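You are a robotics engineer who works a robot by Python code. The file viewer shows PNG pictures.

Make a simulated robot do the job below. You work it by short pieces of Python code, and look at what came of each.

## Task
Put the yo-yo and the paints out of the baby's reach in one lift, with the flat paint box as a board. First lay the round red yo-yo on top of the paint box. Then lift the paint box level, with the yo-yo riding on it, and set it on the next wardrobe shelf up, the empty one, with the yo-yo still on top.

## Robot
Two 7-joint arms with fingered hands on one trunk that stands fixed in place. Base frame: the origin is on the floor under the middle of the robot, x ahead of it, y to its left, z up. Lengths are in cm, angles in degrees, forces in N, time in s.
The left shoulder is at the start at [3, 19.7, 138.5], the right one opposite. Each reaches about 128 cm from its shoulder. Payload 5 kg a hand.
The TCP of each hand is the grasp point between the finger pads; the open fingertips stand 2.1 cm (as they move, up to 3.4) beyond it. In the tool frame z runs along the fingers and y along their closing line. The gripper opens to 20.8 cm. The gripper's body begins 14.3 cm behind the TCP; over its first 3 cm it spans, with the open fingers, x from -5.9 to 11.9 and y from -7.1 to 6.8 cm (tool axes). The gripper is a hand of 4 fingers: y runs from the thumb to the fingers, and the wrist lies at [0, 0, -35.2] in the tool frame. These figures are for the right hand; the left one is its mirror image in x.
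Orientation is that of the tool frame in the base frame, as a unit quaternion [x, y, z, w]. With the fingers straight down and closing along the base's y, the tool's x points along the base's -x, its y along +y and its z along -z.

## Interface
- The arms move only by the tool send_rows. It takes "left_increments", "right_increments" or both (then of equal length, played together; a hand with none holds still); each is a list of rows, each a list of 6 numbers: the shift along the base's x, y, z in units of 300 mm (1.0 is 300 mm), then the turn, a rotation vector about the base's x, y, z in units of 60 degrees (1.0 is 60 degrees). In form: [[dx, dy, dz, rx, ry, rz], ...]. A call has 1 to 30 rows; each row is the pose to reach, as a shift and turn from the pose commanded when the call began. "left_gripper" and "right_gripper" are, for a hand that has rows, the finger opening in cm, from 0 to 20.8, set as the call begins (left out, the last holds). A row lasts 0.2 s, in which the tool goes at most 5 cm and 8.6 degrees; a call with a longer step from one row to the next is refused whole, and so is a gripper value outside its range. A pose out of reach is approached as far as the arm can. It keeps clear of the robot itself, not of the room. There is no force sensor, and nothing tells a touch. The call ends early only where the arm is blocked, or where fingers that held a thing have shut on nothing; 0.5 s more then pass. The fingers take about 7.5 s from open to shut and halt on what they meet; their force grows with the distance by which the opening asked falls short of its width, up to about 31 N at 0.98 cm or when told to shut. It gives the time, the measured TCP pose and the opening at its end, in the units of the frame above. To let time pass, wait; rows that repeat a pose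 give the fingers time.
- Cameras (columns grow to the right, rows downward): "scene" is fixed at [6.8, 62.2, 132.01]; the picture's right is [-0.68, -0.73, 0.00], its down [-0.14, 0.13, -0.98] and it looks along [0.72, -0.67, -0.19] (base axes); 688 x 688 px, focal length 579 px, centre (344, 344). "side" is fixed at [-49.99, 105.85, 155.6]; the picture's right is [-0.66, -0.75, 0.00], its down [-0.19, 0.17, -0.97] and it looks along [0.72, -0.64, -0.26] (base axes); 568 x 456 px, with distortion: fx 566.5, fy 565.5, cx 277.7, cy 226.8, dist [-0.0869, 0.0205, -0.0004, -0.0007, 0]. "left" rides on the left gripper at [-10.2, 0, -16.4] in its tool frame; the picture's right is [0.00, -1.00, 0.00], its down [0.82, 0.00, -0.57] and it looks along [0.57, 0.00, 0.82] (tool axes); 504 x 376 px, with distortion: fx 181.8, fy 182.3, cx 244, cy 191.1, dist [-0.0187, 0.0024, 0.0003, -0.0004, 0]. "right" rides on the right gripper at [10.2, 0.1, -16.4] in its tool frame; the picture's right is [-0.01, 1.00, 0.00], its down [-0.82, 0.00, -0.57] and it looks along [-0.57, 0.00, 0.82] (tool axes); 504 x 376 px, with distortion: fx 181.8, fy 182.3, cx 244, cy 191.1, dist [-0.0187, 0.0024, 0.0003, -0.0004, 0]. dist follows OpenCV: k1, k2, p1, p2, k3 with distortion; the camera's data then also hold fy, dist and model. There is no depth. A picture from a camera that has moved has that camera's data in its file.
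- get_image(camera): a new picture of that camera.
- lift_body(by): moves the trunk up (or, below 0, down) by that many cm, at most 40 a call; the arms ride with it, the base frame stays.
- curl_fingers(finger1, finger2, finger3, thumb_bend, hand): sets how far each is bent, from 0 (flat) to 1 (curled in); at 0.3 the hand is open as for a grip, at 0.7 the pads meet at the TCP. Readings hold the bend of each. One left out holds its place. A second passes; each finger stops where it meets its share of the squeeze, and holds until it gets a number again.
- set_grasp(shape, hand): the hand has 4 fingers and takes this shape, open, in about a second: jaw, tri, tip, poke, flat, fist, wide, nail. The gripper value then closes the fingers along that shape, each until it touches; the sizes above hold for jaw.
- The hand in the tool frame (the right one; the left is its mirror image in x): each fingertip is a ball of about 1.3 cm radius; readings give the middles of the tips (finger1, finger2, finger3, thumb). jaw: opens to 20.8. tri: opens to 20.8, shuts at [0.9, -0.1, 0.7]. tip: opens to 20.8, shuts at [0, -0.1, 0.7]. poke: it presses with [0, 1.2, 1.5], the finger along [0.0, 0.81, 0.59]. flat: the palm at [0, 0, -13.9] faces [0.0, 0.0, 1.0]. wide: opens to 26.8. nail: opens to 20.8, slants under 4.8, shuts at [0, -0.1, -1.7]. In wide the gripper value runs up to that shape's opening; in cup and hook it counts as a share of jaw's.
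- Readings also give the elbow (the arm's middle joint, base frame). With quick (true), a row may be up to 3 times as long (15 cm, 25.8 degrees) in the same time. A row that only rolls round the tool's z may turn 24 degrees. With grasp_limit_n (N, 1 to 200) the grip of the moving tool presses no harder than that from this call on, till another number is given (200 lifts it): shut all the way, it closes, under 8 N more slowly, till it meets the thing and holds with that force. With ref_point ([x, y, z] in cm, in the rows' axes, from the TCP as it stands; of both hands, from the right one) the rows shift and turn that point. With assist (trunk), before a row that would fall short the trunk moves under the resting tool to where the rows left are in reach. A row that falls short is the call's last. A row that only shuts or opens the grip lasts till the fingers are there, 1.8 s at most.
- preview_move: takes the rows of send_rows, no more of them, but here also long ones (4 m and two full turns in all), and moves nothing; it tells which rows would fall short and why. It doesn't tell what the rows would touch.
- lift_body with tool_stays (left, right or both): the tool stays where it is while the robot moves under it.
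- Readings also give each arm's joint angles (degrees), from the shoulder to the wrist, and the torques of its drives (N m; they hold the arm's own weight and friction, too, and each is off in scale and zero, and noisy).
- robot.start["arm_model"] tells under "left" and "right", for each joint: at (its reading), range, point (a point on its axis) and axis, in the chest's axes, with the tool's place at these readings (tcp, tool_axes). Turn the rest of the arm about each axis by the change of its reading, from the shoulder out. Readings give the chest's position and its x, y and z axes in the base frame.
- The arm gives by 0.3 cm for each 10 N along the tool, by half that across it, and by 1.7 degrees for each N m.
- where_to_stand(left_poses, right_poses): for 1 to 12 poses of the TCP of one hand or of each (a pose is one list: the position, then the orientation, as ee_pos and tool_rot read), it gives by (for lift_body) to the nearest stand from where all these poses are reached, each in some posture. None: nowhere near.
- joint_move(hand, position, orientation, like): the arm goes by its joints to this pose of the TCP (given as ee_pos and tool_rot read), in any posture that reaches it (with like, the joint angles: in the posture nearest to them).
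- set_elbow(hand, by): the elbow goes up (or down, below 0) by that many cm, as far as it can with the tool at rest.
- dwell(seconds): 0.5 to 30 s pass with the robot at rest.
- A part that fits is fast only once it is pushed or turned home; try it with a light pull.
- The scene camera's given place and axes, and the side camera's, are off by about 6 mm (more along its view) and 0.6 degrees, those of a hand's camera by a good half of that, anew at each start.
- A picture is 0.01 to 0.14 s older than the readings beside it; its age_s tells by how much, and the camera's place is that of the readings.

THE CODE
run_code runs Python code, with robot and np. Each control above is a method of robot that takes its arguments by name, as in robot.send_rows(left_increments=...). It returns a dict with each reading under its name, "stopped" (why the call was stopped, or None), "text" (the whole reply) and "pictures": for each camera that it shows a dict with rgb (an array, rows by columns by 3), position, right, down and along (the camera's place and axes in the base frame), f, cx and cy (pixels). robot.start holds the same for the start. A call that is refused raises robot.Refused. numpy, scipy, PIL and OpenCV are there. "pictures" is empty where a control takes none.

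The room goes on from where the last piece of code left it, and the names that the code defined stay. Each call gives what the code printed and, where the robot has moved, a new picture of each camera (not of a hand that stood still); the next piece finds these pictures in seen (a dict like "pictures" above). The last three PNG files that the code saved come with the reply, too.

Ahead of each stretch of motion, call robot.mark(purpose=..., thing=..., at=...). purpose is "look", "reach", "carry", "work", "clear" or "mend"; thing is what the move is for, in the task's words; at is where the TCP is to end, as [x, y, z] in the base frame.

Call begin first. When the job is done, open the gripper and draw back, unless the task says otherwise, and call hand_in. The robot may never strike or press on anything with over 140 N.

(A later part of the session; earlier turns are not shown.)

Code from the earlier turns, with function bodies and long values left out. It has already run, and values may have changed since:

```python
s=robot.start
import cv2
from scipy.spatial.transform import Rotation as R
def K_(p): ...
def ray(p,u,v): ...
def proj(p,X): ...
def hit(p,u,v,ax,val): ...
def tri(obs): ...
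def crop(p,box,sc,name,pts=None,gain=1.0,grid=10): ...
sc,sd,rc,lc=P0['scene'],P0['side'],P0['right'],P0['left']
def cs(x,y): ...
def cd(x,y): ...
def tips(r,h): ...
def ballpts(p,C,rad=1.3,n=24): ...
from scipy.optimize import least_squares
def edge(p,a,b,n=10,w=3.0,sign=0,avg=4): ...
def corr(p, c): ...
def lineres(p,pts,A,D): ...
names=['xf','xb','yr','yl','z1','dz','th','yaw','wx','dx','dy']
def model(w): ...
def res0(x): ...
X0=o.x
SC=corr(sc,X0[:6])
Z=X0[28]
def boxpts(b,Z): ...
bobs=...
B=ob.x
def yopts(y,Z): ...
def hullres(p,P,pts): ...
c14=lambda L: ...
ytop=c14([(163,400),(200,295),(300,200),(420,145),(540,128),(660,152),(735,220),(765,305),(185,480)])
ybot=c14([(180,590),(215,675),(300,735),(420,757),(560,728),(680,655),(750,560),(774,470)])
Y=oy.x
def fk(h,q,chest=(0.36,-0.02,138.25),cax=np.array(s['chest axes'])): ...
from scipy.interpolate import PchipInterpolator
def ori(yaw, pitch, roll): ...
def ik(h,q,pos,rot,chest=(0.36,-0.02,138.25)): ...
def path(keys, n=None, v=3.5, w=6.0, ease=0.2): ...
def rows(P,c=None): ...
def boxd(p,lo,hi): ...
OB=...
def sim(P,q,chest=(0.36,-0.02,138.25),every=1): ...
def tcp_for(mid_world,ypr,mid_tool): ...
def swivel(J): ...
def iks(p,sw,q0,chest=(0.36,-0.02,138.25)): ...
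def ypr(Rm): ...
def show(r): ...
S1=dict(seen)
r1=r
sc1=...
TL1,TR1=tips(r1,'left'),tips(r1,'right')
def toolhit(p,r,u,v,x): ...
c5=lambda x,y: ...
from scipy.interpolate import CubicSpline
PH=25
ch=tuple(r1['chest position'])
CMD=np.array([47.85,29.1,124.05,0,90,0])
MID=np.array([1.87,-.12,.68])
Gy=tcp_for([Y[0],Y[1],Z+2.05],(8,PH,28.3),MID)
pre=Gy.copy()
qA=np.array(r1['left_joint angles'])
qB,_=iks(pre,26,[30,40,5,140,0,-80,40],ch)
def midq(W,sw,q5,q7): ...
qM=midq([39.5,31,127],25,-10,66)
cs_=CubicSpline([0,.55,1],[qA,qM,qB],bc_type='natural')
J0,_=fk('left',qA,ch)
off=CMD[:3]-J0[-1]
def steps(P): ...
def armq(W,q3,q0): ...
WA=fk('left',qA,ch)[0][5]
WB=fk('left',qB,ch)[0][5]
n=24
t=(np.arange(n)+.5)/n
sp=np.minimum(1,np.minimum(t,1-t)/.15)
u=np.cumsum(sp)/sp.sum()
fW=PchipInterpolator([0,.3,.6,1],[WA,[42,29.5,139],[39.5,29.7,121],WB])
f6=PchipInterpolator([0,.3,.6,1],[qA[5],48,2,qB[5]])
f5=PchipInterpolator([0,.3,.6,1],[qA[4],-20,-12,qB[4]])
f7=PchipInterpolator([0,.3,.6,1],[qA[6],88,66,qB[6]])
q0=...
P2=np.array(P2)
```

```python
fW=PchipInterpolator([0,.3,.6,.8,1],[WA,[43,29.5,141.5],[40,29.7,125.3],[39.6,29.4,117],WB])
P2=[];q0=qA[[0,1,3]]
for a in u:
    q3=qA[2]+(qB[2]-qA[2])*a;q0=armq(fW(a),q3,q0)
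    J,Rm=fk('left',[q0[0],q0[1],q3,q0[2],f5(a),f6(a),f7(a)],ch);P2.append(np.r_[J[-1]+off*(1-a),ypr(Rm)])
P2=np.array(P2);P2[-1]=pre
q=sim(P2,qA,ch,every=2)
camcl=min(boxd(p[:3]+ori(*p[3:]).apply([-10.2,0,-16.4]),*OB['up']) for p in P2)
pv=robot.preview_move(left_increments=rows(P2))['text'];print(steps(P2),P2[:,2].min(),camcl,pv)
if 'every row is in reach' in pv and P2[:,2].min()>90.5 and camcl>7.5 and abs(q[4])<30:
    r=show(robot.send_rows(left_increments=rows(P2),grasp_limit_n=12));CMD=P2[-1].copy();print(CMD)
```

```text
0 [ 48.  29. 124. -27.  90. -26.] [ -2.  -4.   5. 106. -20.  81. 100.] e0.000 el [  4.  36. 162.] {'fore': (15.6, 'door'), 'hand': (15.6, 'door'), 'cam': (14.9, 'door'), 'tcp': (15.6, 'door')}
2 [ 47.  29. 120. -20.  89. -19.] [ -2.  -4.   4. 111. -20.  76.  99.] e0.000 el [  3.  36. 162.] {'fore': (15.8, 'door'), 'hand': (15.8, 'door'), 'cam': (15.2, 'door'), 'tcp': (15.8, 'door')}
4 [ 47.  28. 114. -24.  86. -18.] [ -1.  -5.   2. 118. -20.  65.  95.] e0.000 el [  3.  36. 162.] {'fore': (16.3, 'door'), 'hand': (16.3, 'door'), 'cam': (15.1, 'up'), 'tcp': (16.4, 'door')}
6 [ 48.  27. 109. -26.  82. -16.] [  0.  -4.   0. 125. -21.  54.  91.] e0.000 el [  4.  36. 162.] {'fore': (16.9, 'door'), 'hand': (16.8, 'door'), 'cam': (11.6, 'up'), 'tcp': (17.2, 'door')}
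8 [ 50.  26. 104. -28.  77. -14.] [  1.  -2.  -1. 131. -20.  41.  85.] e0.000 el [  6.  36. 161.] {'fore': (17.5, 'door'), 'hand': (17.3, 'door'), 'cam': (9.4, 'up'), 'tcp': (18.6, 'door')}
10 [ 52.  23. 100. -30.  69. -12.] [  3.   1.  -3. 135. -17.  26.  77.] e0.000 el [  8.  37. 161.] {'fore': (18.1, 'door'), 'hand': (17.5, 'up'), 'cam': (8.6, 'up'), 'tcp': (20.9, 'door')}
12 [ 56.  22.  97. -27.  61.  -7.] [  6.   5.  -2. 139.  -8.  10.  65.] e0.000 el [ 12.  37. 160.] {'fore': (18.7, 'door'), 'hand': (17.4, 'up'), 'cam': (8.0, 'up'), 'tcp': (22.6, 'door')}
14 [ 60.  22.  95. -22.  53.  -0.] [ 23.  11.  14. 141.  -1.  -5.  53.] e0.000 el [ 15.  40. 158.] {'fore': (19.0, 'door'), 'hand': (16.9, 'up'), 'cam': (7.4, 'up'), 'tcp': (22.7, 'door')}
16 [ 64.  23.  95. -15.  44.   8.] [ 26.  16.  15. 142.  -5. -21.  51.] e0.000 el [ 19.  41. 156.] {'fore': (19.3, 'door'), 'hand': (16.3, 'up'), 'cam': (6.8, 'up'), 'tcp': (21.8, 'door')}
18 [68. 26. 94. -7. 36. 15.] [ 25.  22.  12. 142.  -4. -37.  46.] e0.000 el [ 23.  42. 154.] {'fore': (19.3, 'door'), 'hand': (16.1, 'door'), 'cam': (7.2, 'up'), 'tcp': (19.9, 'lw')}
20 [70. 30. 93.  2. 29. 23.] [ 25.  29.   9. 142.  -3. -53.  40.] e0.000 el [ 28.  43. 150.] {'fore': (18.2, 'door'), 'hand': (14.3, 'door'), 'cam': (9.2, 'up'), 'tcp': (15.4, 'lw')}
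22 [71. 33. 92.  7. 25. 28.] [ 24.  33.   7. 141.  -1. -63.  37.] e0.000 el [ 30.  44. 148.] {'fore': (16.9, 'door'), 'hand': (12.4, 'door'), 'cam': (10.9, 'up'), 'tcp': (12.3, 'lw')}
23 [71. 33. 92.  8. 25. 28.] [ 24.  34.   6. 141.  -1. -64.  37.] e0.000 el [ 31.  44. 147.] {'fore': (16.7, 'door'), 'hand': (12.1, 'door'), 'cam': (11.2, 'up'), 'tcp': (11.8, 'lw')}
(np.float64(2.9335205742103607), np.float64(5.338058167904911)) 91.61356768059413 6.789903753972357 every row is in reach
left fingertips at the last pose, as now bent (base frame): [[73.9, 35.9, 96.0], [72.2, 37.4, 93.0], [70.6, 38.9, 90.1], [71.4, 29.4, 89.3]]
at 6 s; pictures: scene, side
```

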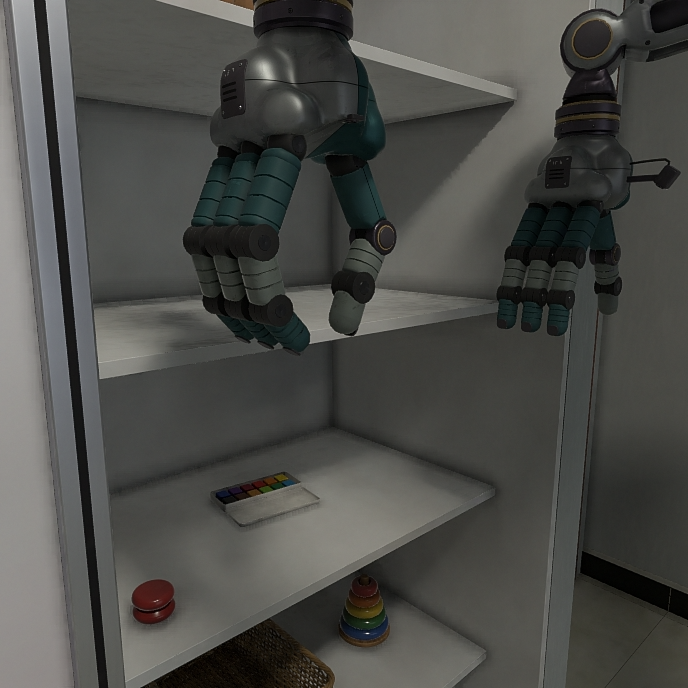

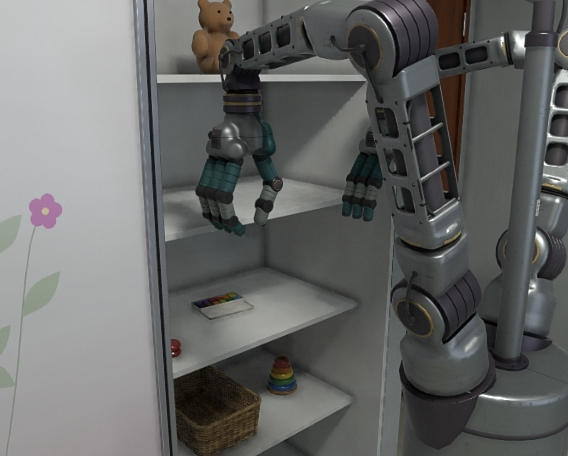

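```python
fW=PchipInterpolator([0,.3,.6,.8,1],[WA,[43,29.5,140.5],[40,29.7,123.5],[39.6,29.4,115],WB])
P2=[];q0=qA[[0,1,3]]
for a in u:
    q3=qA[2]+(qB[2]-qA[2])*a;q0=armq(fW(a),q3,q0)
    J,Rm=fk('left',[q0[0],q0[1],q3,q0[2],f5(a),f6(a),f7(a)],ch);P2.append(np.r_[J[-1]+off*(1-a),ypr(Rm)])
P2=np.array(P2);P2[-1]=pre
q=sim(P2,qA,ch,every=30)
camcl=min(boxd(p[:3]+ori(*p[3:]).apply([-10.2,0,-16.4]),*OB['up']) for p in P2)
pv=robot.preview_move(left_increments=rows(P2))['text'];print(steps(P2),P2[:,2].min(),camcl,pv)
if 'every row is in reach' in pv and P2[:,2].min()>90.5 and camcl>7.5 and abs(q[4])<30:
    r=show(robot.send_rows(left_increments=rows(P2),grasp_limit_n=12));CMD=P2[-1].copy();print(CMD)
```

```text
0 [ 48.  29. 124. -36.  90. -36.] [ -2.  -4.   5. 106. -20.  81. 100.] e0.000 el [  4.  36. 162.] {'fore': (15.6, 'door'), 'hand': (15.6, 'door'), 'cam': (14.9, 'door'), 'tcp': (15.6, 'door')}
23 [71. 33. 92.  8. 25. 28.] [ 23.  34.   5. 141.  -1. -64.  37.] e0.000 el [ 31.  43. 148.] {'fore': (16.7, 'door'), 'hand': (12.1, 'door'), 'cam': (11.2, 'up'), 'tcp': (11.8, 'lw')}
(np.float64(3.1106594122958917), np.float64(6.007377046164506)) 91.21073346124399 8.992050856458844 every row is in reach
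left fingertips at the last pose, as now bent (base frame): [[73.9, 35.9, 96.0], [72.2, 37.4, 93.0], [70.6, 38.9, 90.1], [71.4, 29.4, 89.3]]
stopped None t 11.6
  left_ee_pos [71.12, 33.58, 91.54]
  left_tool_rot [0.148, 0.83, 0.169, 0.51]
  left_opening 6.18
  left_bend [0.58, 0.58, 0.58, 0.58]
  left_fingertips [[-3.65, 4.31, 0.81], [-0.01, 4.25, 0.71], [3.78, 4.3, 0.77], [0.03, -4.55, 0.57]]
  left_joint angles [22.8, 33.4, 4.9, 141.5, -1.4, -64.1, 37.5]
  left_joint torques [-12.67, -35.61, 8.24, -5.64, -1.74, -4.42, -0.15]
  left_elbow [30.68, 43.25, 147.83]
  right_ee_pos [45.7, -18.88, 120.61]
  chest position [0.2, 0.06, 116.3]
  ypr [ 8.22 24.98 28.44]
[71.23 33.41 91.61  8.   25.   28.3 ]
at 12 s; pictures: scene, left, side
```

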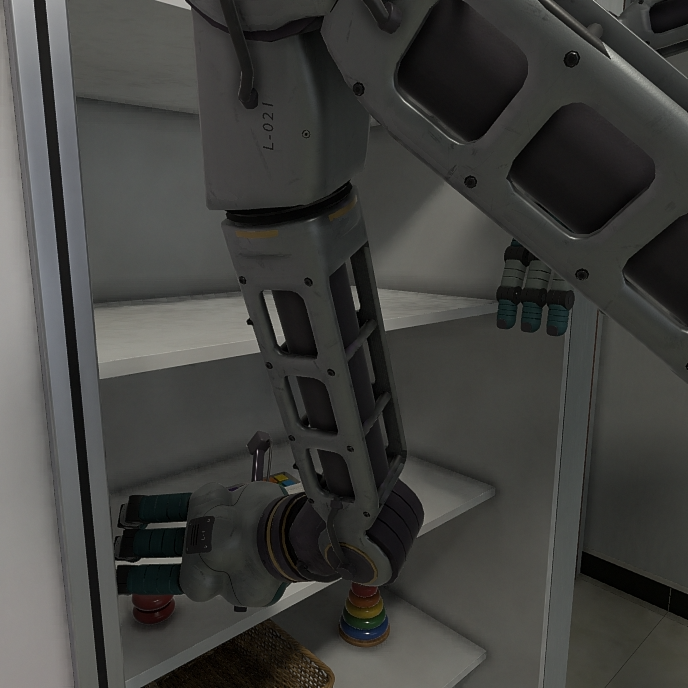

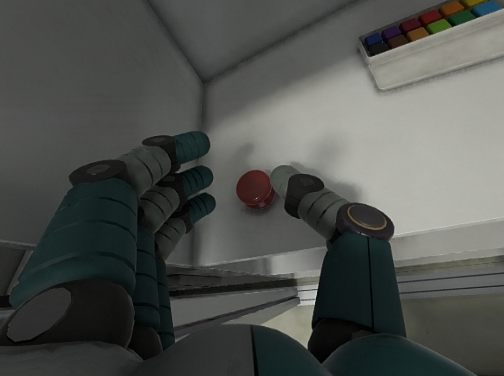

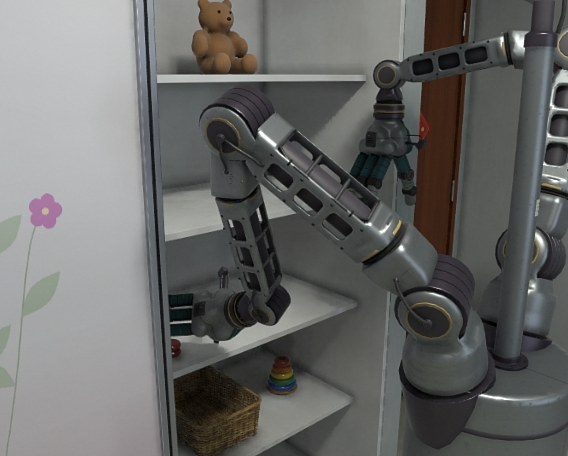

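```python
S2=dict(seen);r2=r
lc2=corr(S2['left'],X0[18:24]);TL2=tips(r2,'left')
def hullpts(p,P): return cv2.convexHull(proj(p,P).astype(np.float32))[::2,0]
def tipov(p,T): return np.vstack([ballpts(p,c,1.5 if i==3 else 1.3) for i,c in enumerate(T)])
crop(lc2,(160,115,330,240),8,'a.png',np.vstack([hullpts(lc2,P) for P in yopts(Y,Z)]+[tipov(lc2,TL2)]),gain=2)
crop(lc2,(345,0,504,105),8,'b.png',proj(lc2,np.array(list(boxpts(B,Z).values()))),gain=2)
ed=[[65.09,y,Z] for y in range(5,47,2)]+[[113.72,y,Z] for y in range(5,47,4)]+[[x,46.59,Z] for x in np.linspace(65.09,113.72,10)]
crop(lc2,(0,0,504,376),3,'c.png',proj(lc2,ed),gain=2,grid=20)
```

```text
at 12 s; pictures: a.png, b.png, c.png
```

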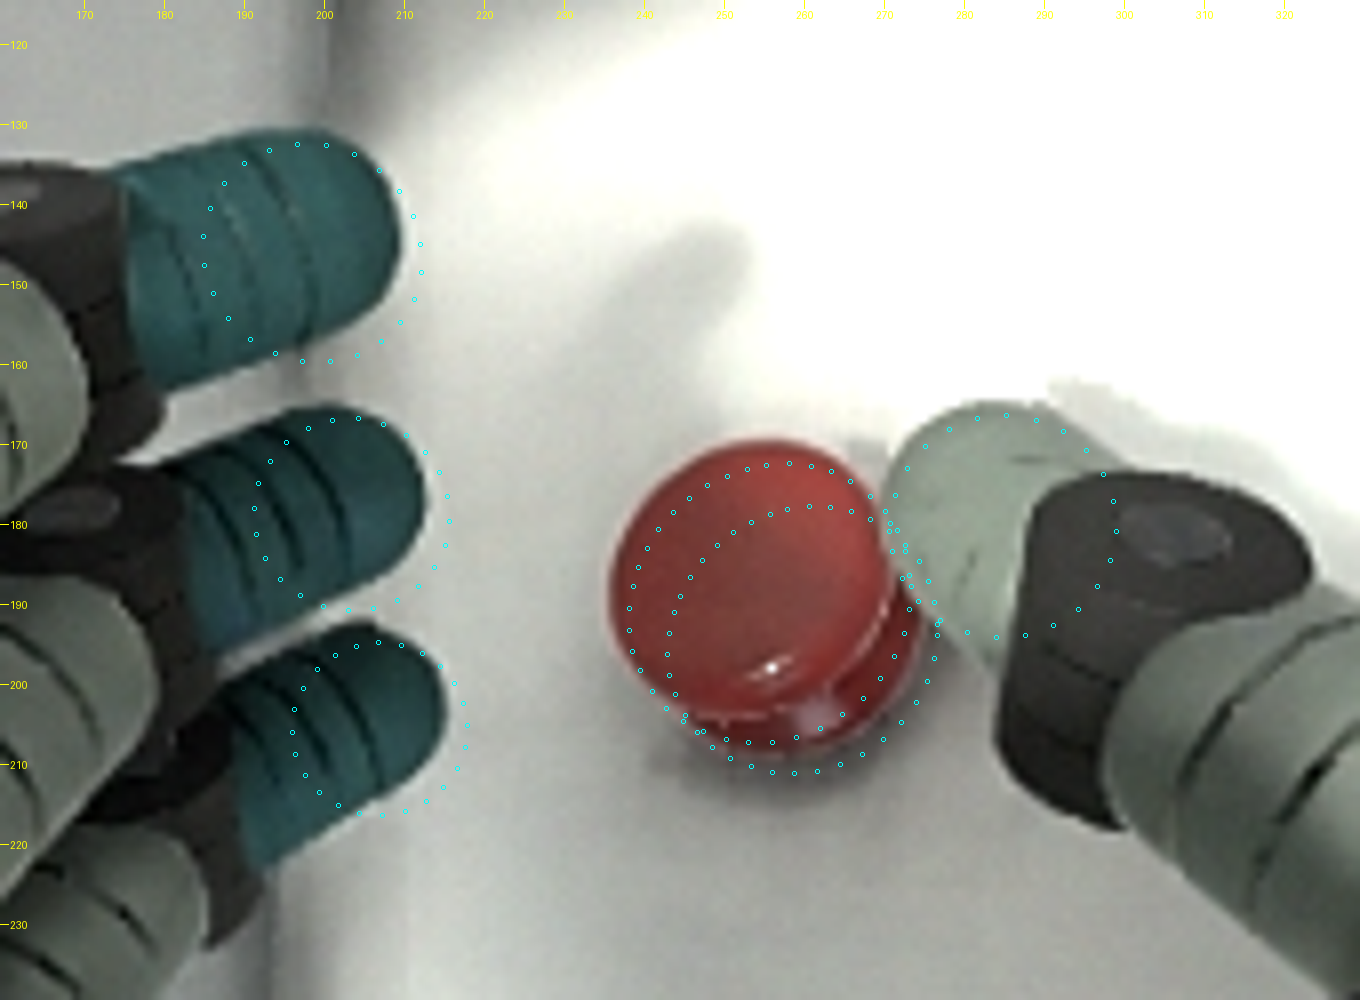

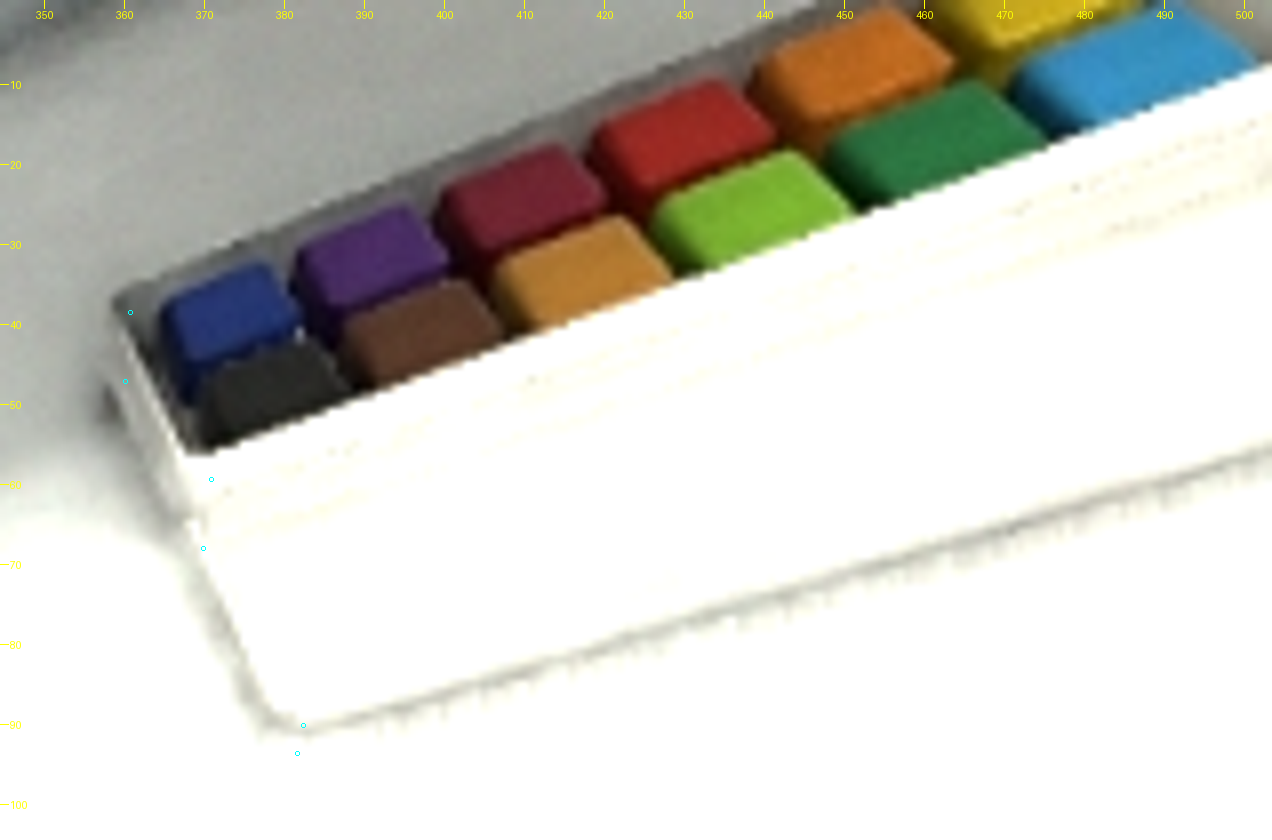

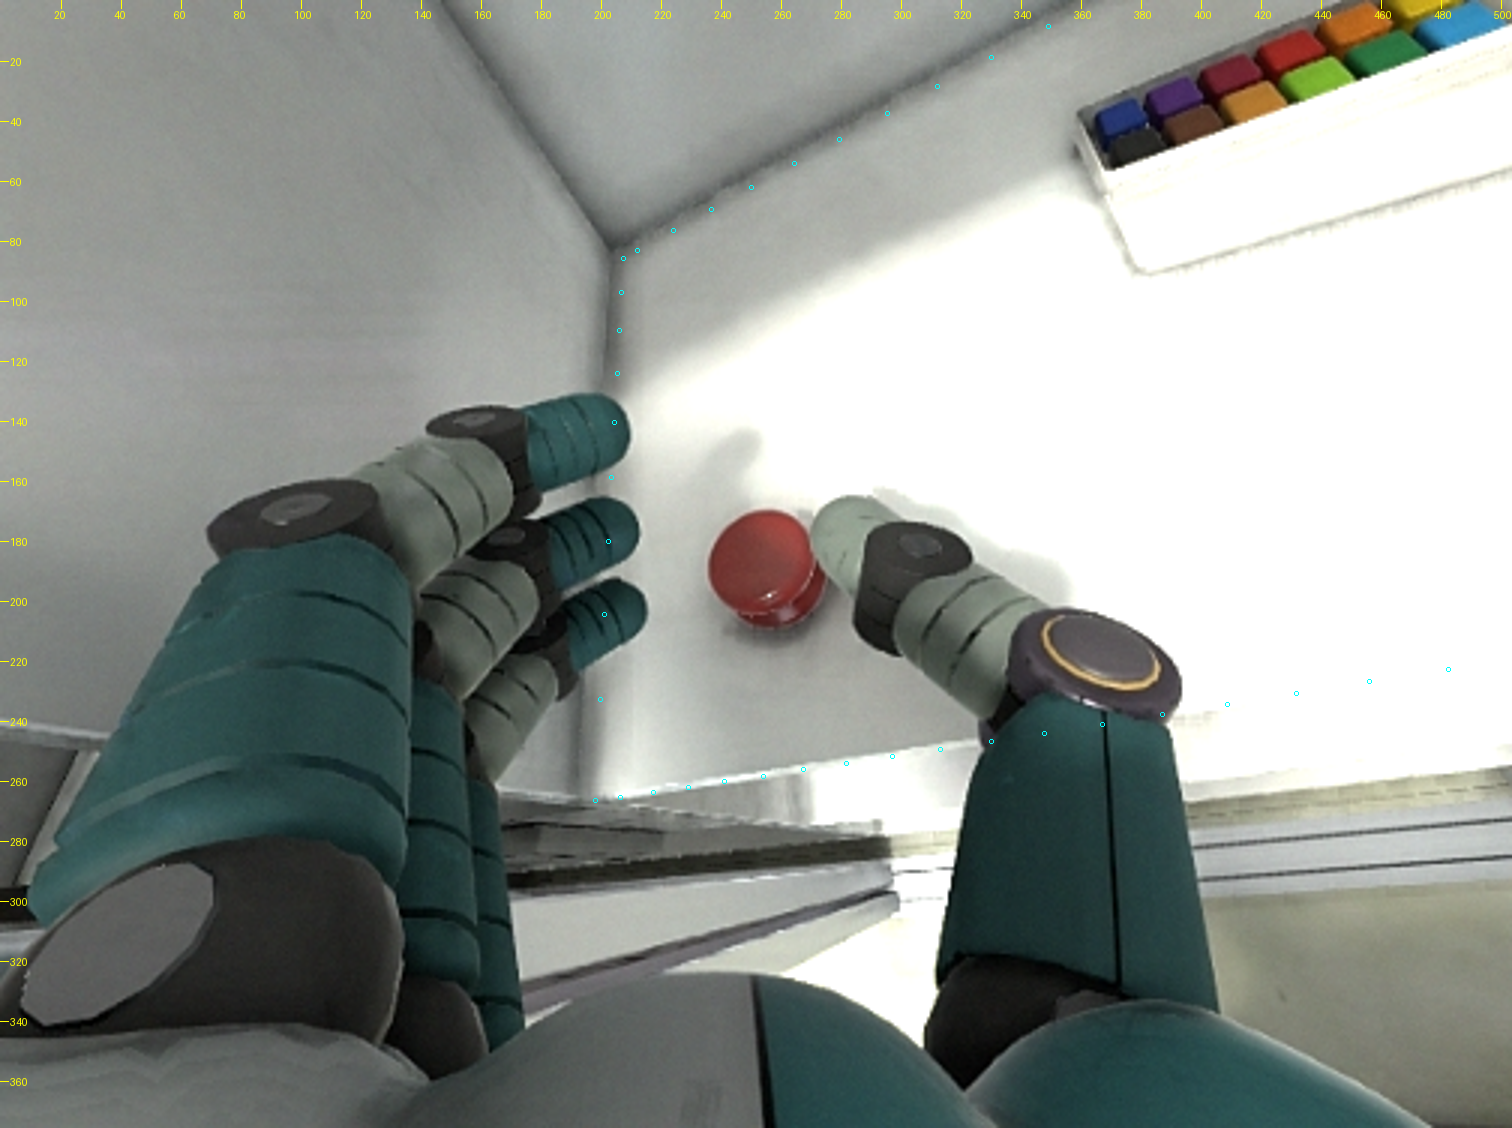

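```python
def cpx(box,k,L): return [(box[0]+x/k-.5,box[1]+y/k-.5) for x,y in L]
def ballres(p,C,rad,pts):
    o=np.array(p['position']);d=C-o;D=np.linalg.norm(d)
    return [(np.arccos(np.clip(ray(p,u,v)[1]@d/D,-1,1))-np.arcsin(rad/D))*p['f'] for u,v in pts]
bx=(160,115)
EXTRA=[]  # (camindex, picture, kind, data)
EXTRA+=[(3,S2['left'],'ytop',cpx(bx,8,[(608,590),(630,520),(690,462),(765,438),(830,455),(875,500),(625,665)]))]
EXTRA+=[(3,S2['left'],'ybot',cpx(bx,8,[(720,742),(770,752),(840,735),(895,690),(921,630)]))]
EXTRA+=[(3,S2['left'],'ball',(TL2[0],1.28,cpx(bx,8,[(305,128),(370,155),(402,235),(375,300)])))]
EXTRA+=[(3,S2['left'],'ball',(TL2[1],1.28,cpx(bx,8,[(335,404),(400,428),(427,497),(403,555)])))]
EXTRA+=[(3,S2['left'],'ball',(TL2[2],1.28,cpx(bx,8,[(365,623),(422,645),(447,705),(425,762)])))]
EXTRA+=[(3,S2['left'],'ball',(TL2[3],1.5,cpx(bx,8,[(1000,400),(920,430),(880,510),(900,580)])))]
EXTRA+=[(3,S2['left'],'box',dict(BLt=(358,36.3),MLt=(368,57.2),MLb=(367.2,65.5),FLb=(379,92)))]
EXTRA+=[(2,S1['right'],'box',dict(BLt=(312,237.7),BRt=(276.5,235),MRt=(279.8,224.3),MLt=(317.2,227.5),FRb=(283.2,209.3),FLb=(322,213)))]
EXTRA+=[(0,sc,'box',bobs),(0,sc,'ytop',ytop),(0,sc,'ybot',ybot)]
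EXTRA+=[(3,S2['left'],'line',('f1t',np.vstack([edge(S2['left'],(210,264),(315,247),n=6,sign=1,w=2.5)]))),(3,S2['left'],'line',('f1b',np.vstack([edge(S2['left'],(410,265.5),(495,255.5),n=5,sign=-1,w=2.5)])))]
EXTRA+=[(2,S1['right'],'line',('f1b',edge(S1['right'],(292,166.5),(328,166.5),n=4,sign=1,w=2))),(2,S1['right'],'line',('f2b',edge(S1['right'],(222,259),(326,258),n=6,sign=1,w=2)))]
bx=(170,100)
EXTRA+=[(0,S1['scene'],'ball',(TL1[3],1.5,cpx(bx,5,[(793,1095),(812,1145),(865,1170),(925,1150)]))),(0,S1['scene'],'ball',(TL1[2],1.28,cpx(bx,5,[(685,1135),(702,1190),(680,1240),(640,1262)])))]
def res1(x):
    r=list(res0(x[:35]));W,T,L=model(x[24:35]);z=W['z1'];b=x[35:43];y=x[43:48];bp=boxpts(b,z);yp=yopts(y,z)
    for ci,p,k,d in EXTRA:
        c=corr(p,x[6*ci:6*ci+6])
        if k=='ytop': r+=list(np.array(hullres(c,yp[1],d))/.4)
        if k=='ybot': r+=list(np.array(hullres(c,yp[0],d))/.4)
        if k=='ball': r+=list(np.array(ballres(c,*d))/(1.0 if ci==3 else 1.5))
        if k=='box': r+=list(np.concatenate([proj(c,bp[n])[0]-v for n,v in d.items()])/.5)
        if k=='line': r+=list(lineres(c,d[1],*L[d[0]])/.7)
    return np.array(r)
def jac(f,x,h=.02):
    return np.array([(f(x+h*e)-f(x-h*e))/(2*h) for e in np.eye(len(x))]).T
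o=least_squares(res1,np.r_[X0,B,Y],jac=lambda x:jac(res1,x),loss='soft_l1',max_nfev=15);X1=o.x;sg=np.sqrt(np.diag(np.linalg.inv(o.jac.T@o.jac)))
print(X1[:24].reshape(4,6));print(dict(zip(names,X1[24:35].round(2).tolist())),sg[24:35]);print(X1[35:43],sg[35:43]);print(X1[43:],sg[43:]);print(np.sqrt(np.mean(o.fun**2)))
```

```text
[[-0.03  0.02 -0.59 -0.31 -0.23 -0.  ]
 [ 0.02 -0.04  0.36 -0.14  0.09  0.08]
 [ 0.23  0.11 -0.33 -0.25  0.58 -0.02]
 [ 0.23  0.09  0.01 -0.4   0.16 -0.31]]
{'xf': 64.87, 'xb': 113.38, 'yr': -31.85, 'yl': 46.95, 'z1': 82.02, 'dz': 36.97, 'th': 1.75, 'yaw': 0.02, 'wx': 52.91, 'dx': 60.0, 'dy': 44.27} [0.1  0.29 0.21 0.4  0.13 0.08 0.04 0.12 0.11 1.   0.35]
[94.37  4.62 -7.   16.31  6.51  1.44  6.72  0.65] [0.18 0.11 0.28 0.08 0.12 0.06 0.11 0.12]
[74.09 34.7   2.7   3.55  0.8 ] [0.09 0.06 0.02 0.12 0.11]
3.2585957974885957
at 12 s; pictures: none, as the robot has not moved
```

```python
def report(x):
    global EXTRA
    keep=EXTRA;n0=len(res0(x[:35]));print('base',np.sqrt(np.mean(res0(x[:35])**2)))
    out=[]
    for e in keep:
        EXTRA=[e];rr=res1(x)[n0:];print(e[0],e[2],rr.round(1));out.append(np.sqrt(np.mean(rr**2)))
    EXTRA=keep;return out
rm=report(X1)
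EXTRA=[e for e,v in zip(EXTRA,rm) if v<5]
o=least_squares(res1,X1,jac=lambda x:jac(res1,x),loss='soft_l1',max_nfev=15);X1=o.x;sg=np.sqrt(np.diag(np.linalg.inv(o.jac.T@o.jac)))
print(X1[:24].reshape(4,6));print(dict(zip(names,X1[24:35].round(2).tolist())),sg[24:35]);print(X1[35:43],sg[35:43]);print(X1[43:],sg[43:]);print(np.sqrt(np.mean(o.fun**2)))
crop(lc2,(345,0,504,105),8,'b.png',gain=1.3)
```

```text
base 0.5623064512952308
3 ytop [-0.1 -0.3  0.1 -0.6 -0.1 -0.1 -0.9]
3 ybot [ 0.2  0.6  0.4 -0.4 -0.5]
3 ball [-0.5  0.6  0.4 -0.2]
3 ball [-0.6  0.  -0.1 -0.3]
3 ball [ 0.2  0.3 -0.1 -0.3]
3 ball [-0.4 -1.5 -1.2 -0.3]
3 box [ 1.  -0.1  0.7 -0.1  0.2  0.5 -0.   0.3]
2 box [ 0.2 -0.  -0.2 -0.1  0.2  0.3  0.  -0.   0.   1.4 -0.5  0.9]
0 box [ 0.2  0.4 -0.8 -0.3 -1.9  0.1  0.4  0.5 -1.2 -0.1 -0.1  0.2 -0.   0.4  0.2 -0.   0.2  0. ]
0 ytop [ 0.   0.7  0.5 -0.4 -0.6  0.1  1.2 -0.4 -0.5]
0 ybot [ 0.4  0.8  0.2 -1.3 -1.3 -0.2  0.9  0.2]
3 line [0.8 0.4 0.4 0.7 0.3 0.9]
3 line [-27.9 -27.3 -26.6 -25.8 -25.3]
2 line [-0.1 -0.1 -0.  -0.2]
2 line [-0.  -0.   0.1  0.1 -0.  -0.1]
0 ball [ 0.2  0.2 -0.   0.2]
0 ball [-0.5 -0.8 -0.4  0.2]
[[-0.04  0.01 -0.56 -0.3  -0.2  -0.02]
 [-0.01 -0.03  0.31 -0.13  0.12  0.06]
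 [ 0.19  0.18 -0.31 -0.24  0.51 -0.05]
 [ 0.08  0.06 -0.01 -0.46  0.53 -0.23]]
{'xf': 64.94, 'xb': 113.44, 'yr': -32.04, 'yl': 46.73, 'z1': 81.99, 'dz': 37.01, 'th': 1.76, 'yaw': 0.05, 'wx': 52.95, 'dx': 60.0, 'dy': 44.25} [0.1  0.28 0.21 0.4  0.13 0.08 0.04 0.12 0.11 1.   0.35]
[94.43  4.49 -6.97 16.3   6.53  1.45  6.71  0.66] [0.18 0.12 0.28 0.08 0.12 0.06 0.11 0.12]
[74.06 34.65  2.7   3.66  0.88] [0.09 0.06 0.02 0.12 0.11]
0.5367992281452779
at 12 s; pictures: b.png
```

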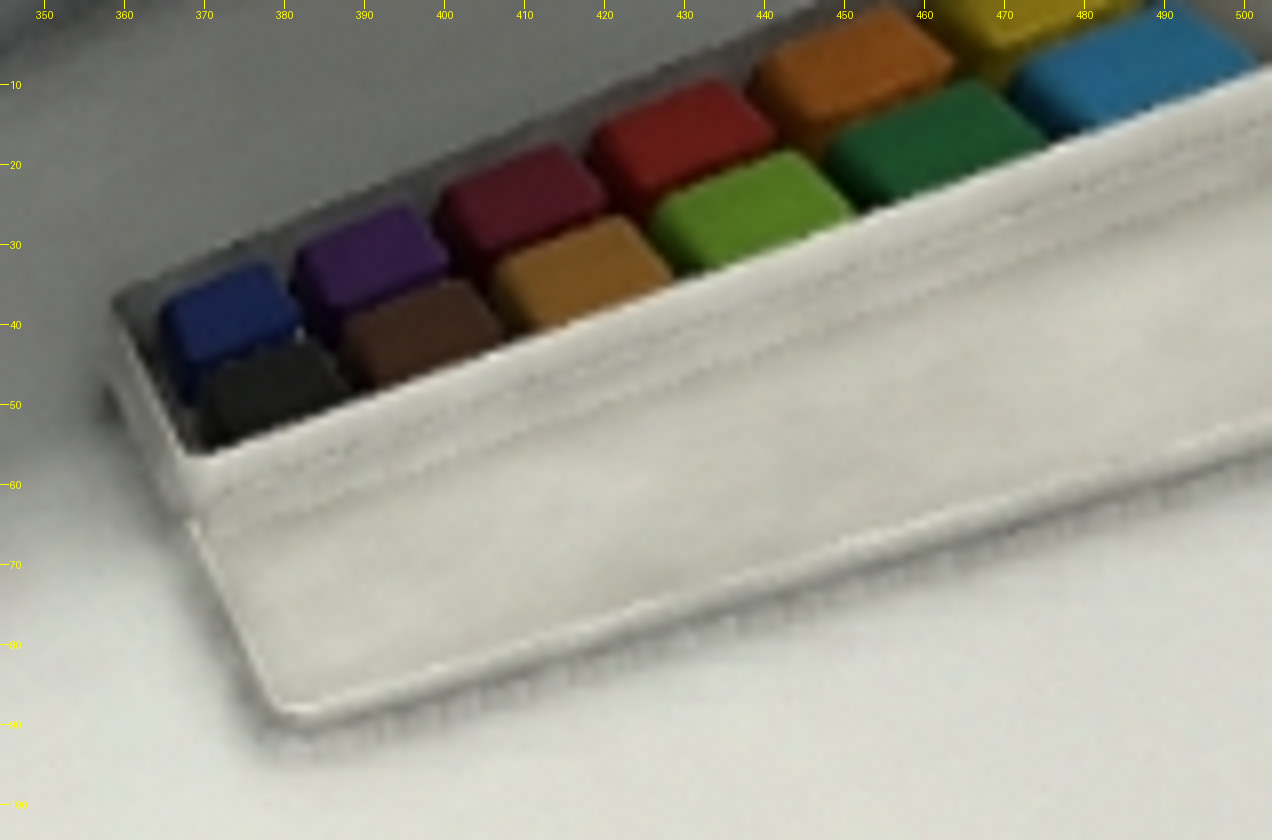

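```python
Z=X1[28];B=X1[35:43];Y=X1[43:48];Z2=Z+X1[29]
def cam(pics,k): return corr(pics[k],X1[{'scene':0,'side':6,'right':12,'left':18}[k]:][:6])
def meas(r): return np.r_[r['left_ee_pos'],ypr(R.from_quat(r['left_tool_rot']).as_matrix())]
def go(keys,n=None,v=3.0,w=5.0,ease=.25,**kw):
    global CMD
    P=path([CMD]+list(keys),n=n,v=v,w=w,ease=ease)
    r=show(robot.send_rows(left_increments=rows(P),**kw));CMD=P[-1].copy();print('  cmd',CMD,'err',meas(r)-CMD,len(P));return r
CMD=meas(r2)
MID=np.array([1.95,-.02,.68])
Gy=tcp_for([Y[0],Y[1],Z+2.05],(8,PH,27.7),MID)
r=go([Gy+[-.8,-.1,2.2,0,0,0],Gy],n=7,ease=.35)
```

```text
stopped None t 13.5
  left_ee_pos [74.27, 33.72, 85.85]
  left_tool_rot [0.146, 0.831, 0.162, 0.511]
  left_opening 6.18
  left_bend [0.58, 0.58, 0.58, 0.58]
  left_fingertips [[-3.65, 4.31, 0.81], [-0.01, 4.25, 0.71], [3.78, 4.3, 0.77], [0.03, -4.55, 0.57]]
  left_joint angles [23.9, 41.9, 4.3, 134.9, -3.6, -65.7, 38.2]
  left_joint torques [-13.7, -39.01, 8.5, -4.58, -1.67, -4.21, -0.2]
  left_elbow [35.28, 43.96, 142.42]
  right_ee_pos [45.69, -18.88, 120.62]
  chest position [0.21, 0.06, 116.3]
  ypr [ 7.63 25.14 27.55]
  cmd [74.3  33.79 85.9   8.   25.   27.7 ] err [-0.03 -0.07 -0.05 -0.37  0.14 -0.15] 7
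at 13 s; pictures: scene, left, side
```

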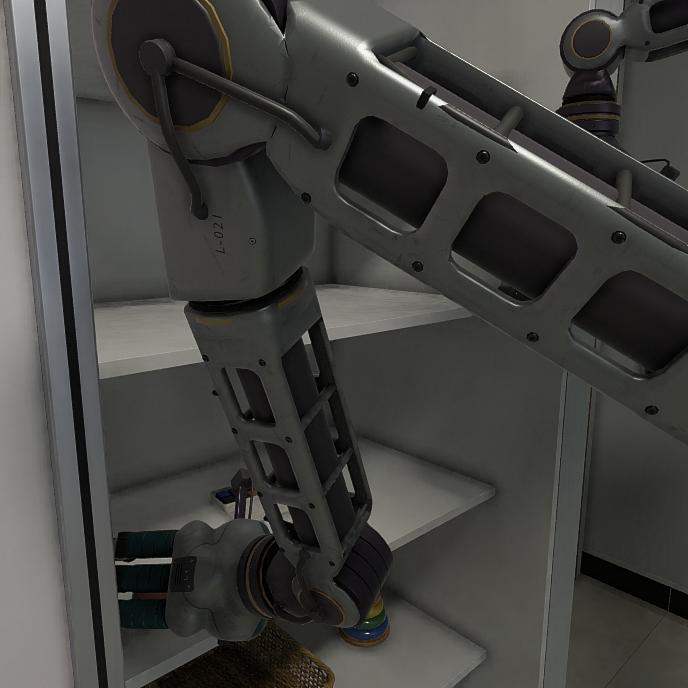

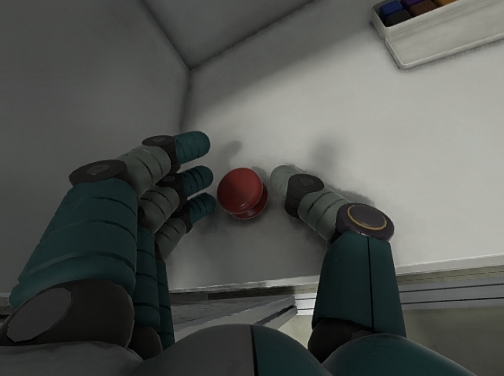

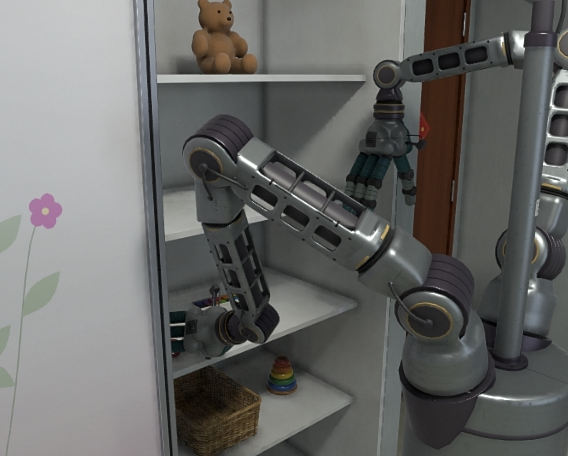

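```python
S3=dict(seen);r3=r
c=cam(S3,'left');T=tips(r,'left');print(T-[Y[0],Y[1],Z])
crop(c,(160,115,330,240),8,'a.png',np.vstack([hullpts(c,P) for P in yopts(Y,Z)]+[tipov(c,T)]),gain=1.8)
crop(c,(355,0,504,85),8,'b.png',proj(c,np.array(list(boxpts(B,Z).values()))),gain=1.3)
```

```text
[[ 2.85  1.58  8.25]
 [ 1.18  3.    5.35]
 [-0.41  4.6   2.3 ]
 [ 0.35 -4.97  1.69]]
at 13 s; pictures: a.png, b.png
```

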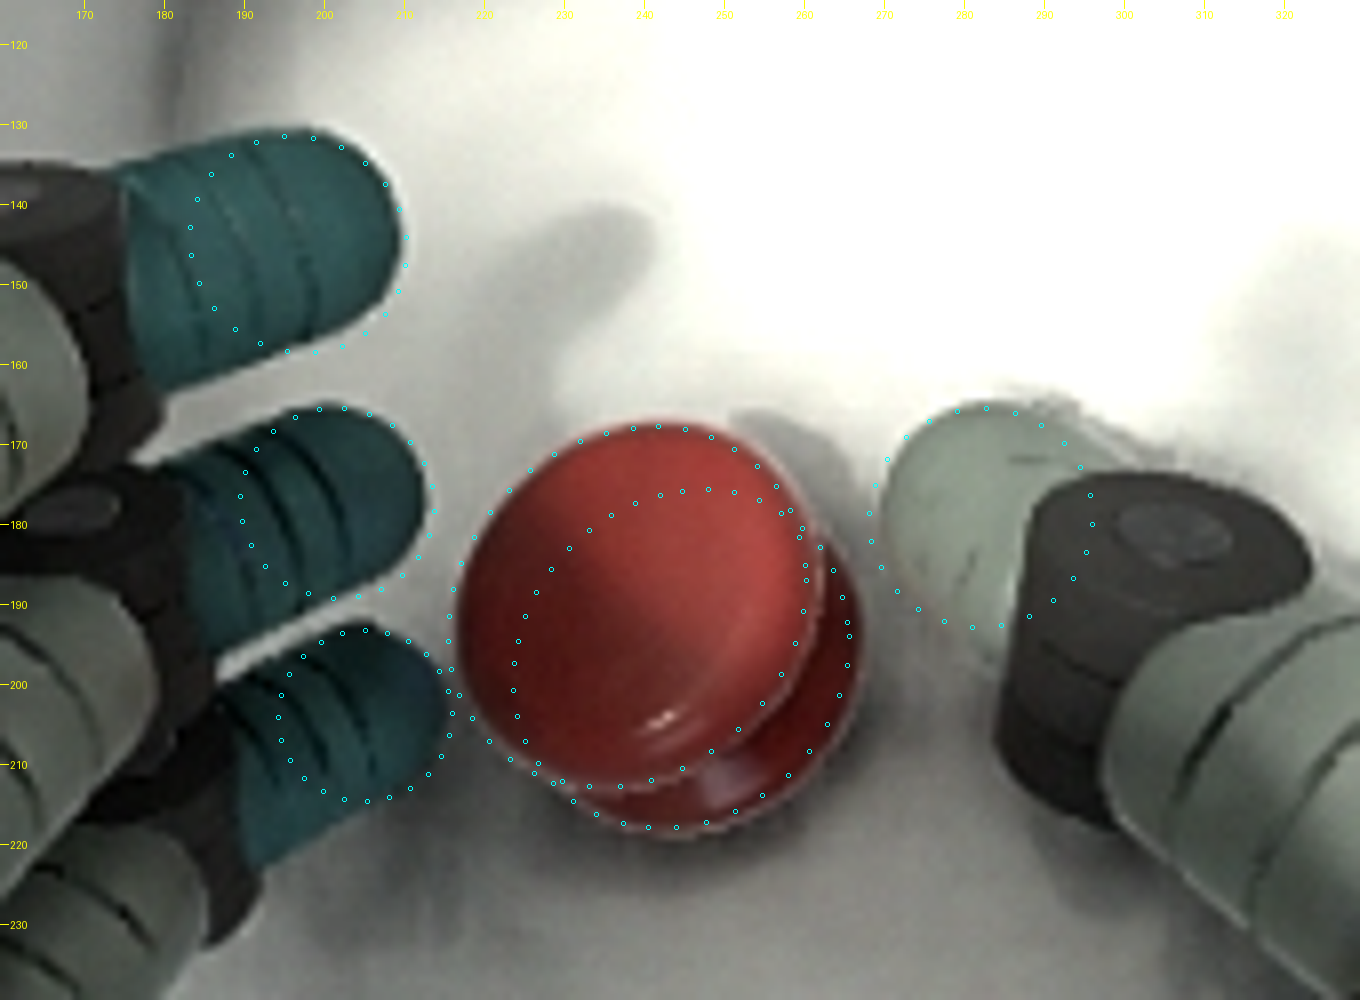

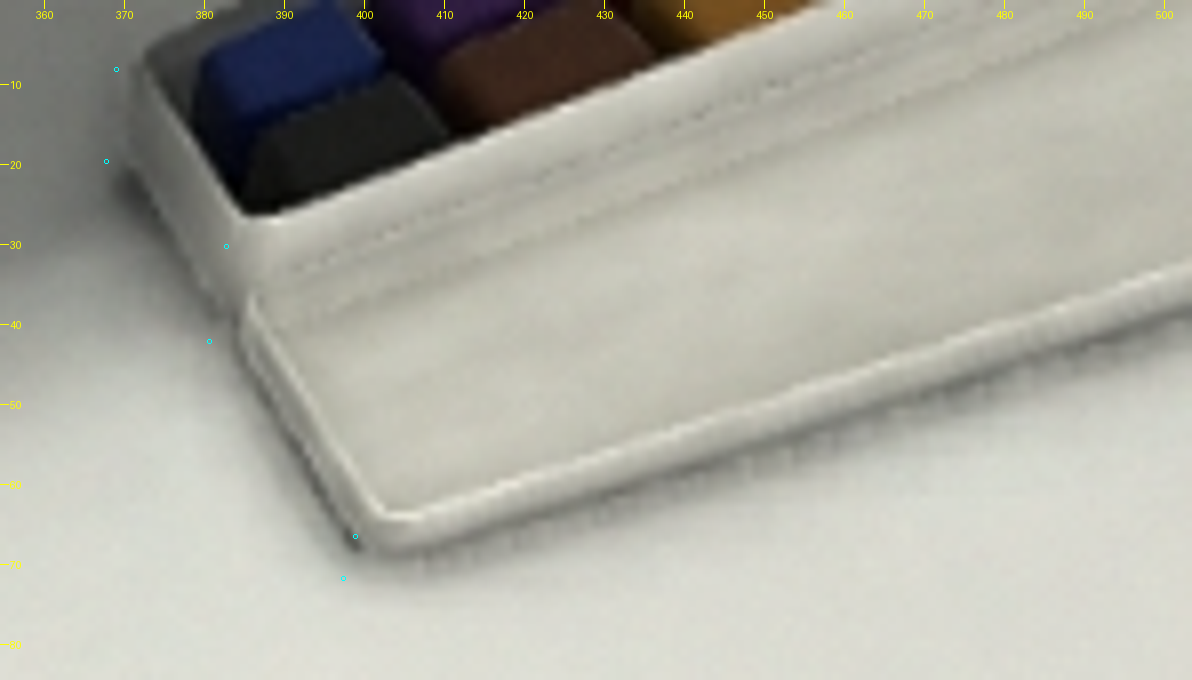

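```python
r=show(robot.curl_fingers(finger3=0.66,thumb_bend=0.66,hand='left'))
p=robot.get_image(camera='left')['pictures'];c=cam(p,'left');T=tips(r,'left');print(T-[Y[0],Y[1],Z]);print(r['text'])
crop(c,(160,115,330,240),8,'a.png',np.vstack([hullpts(c,P) for P in yopts(Y,Z)]+[tipov(c,T)]),gain=1.8)
```

```text
stopped None t 14.8
  left_ee_pos [74.29, 33.73, 85.85]
  left_tool_rot [0.146, 0.832, 0.163, 0.51]
  left_opening 7.78
  left_bend [0.58, 0.58, 0.63, 0.61]
  left_fingertips [[-3.65, 4.31, 0.81], [-0.01, 4.25, 0.71], [3.64, 2.96, 0.9], [-0.02, -4.18, 0.6]]
  left_joint angles [23.9, 41.8, 4.3, 134.9, -3.5, -65.6, 38.2]
  left_joint torques [-13.83, -38.24, 8.83, -4.64, -1.9, -4.39, -0.16]
  left_elbow [35.15, 43.86, 142.41]
  right_ee_pos [45.7, -18.88, 120.61]
  chest position [0.22, 0.06, 116.3]
  ypr [ 7.77 25.26 27.68]
[[ 2.88  1.58  8.25]
 [ 1.19  3.01  5.35]
 [-0.33  3.36  1.81]
 [ 0.45 -4.63  1.87]]
time: 14.8
left_ee_pos: [74.29, 33.73, 85.85]
left_tool_rot: [0.146, 0.832, 0.163, 0.51]
left_opening: 7.78
left_shape: fingers
left_bend: [0.58, 0.58, 0.63, 0.61]
left_fingertips: [[-3.65, 4.31, 0.81], [-0.01, 4.25, 0.71], [3.64, 2.96, 0.9], [-0.02, -4.18, 0.6]]
left_joint angles: [23.9, 41.8, 4.3, 134.9, -3.5, -65.6, 38.2]
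left_joint torques: [-13.83, -38.24, 8.83, -4.64, -1.9, -4.39, -0.16]
left_elbow: [35.15, 43.86, 142.41]
right_ee_pos: [45.7, -18.88, 120.61]
right_tool_rot: [0.0, 1.0, 0.0, -0.001]
right_opening: 20.78
right_shape: jaw
right_bend: [0.3, 0.3, 0.3, 0.3]
right_fingertips: [[3.65, 11.56, 0.91], [0.09, 11.63, 0.88], [-3.68, 11.6, 0.96], [-0.02, -11.93, 0.46]]
right_joint angles: [-2.1, -3.4, 16.0, 113.0, -18.6, 77.3, -66.8]
right_joint torques: [-9.1, -15.68, 8.82, -25.76, 0.36, -0.1, 0.08]
right_elbow: [4.53, -34.99, 161.92]
trunk travel left (down, up): [-1.7, 47.3]
chest position: [0.22, 0.06, 116.3]
chest axes: [[1.0, 0.0, -0.0029], [0.0, 1.0, -0.0005], [0.0029, 0.0005, 1.0]]
at 15 s; pictures: scene, left, side, a.png
```

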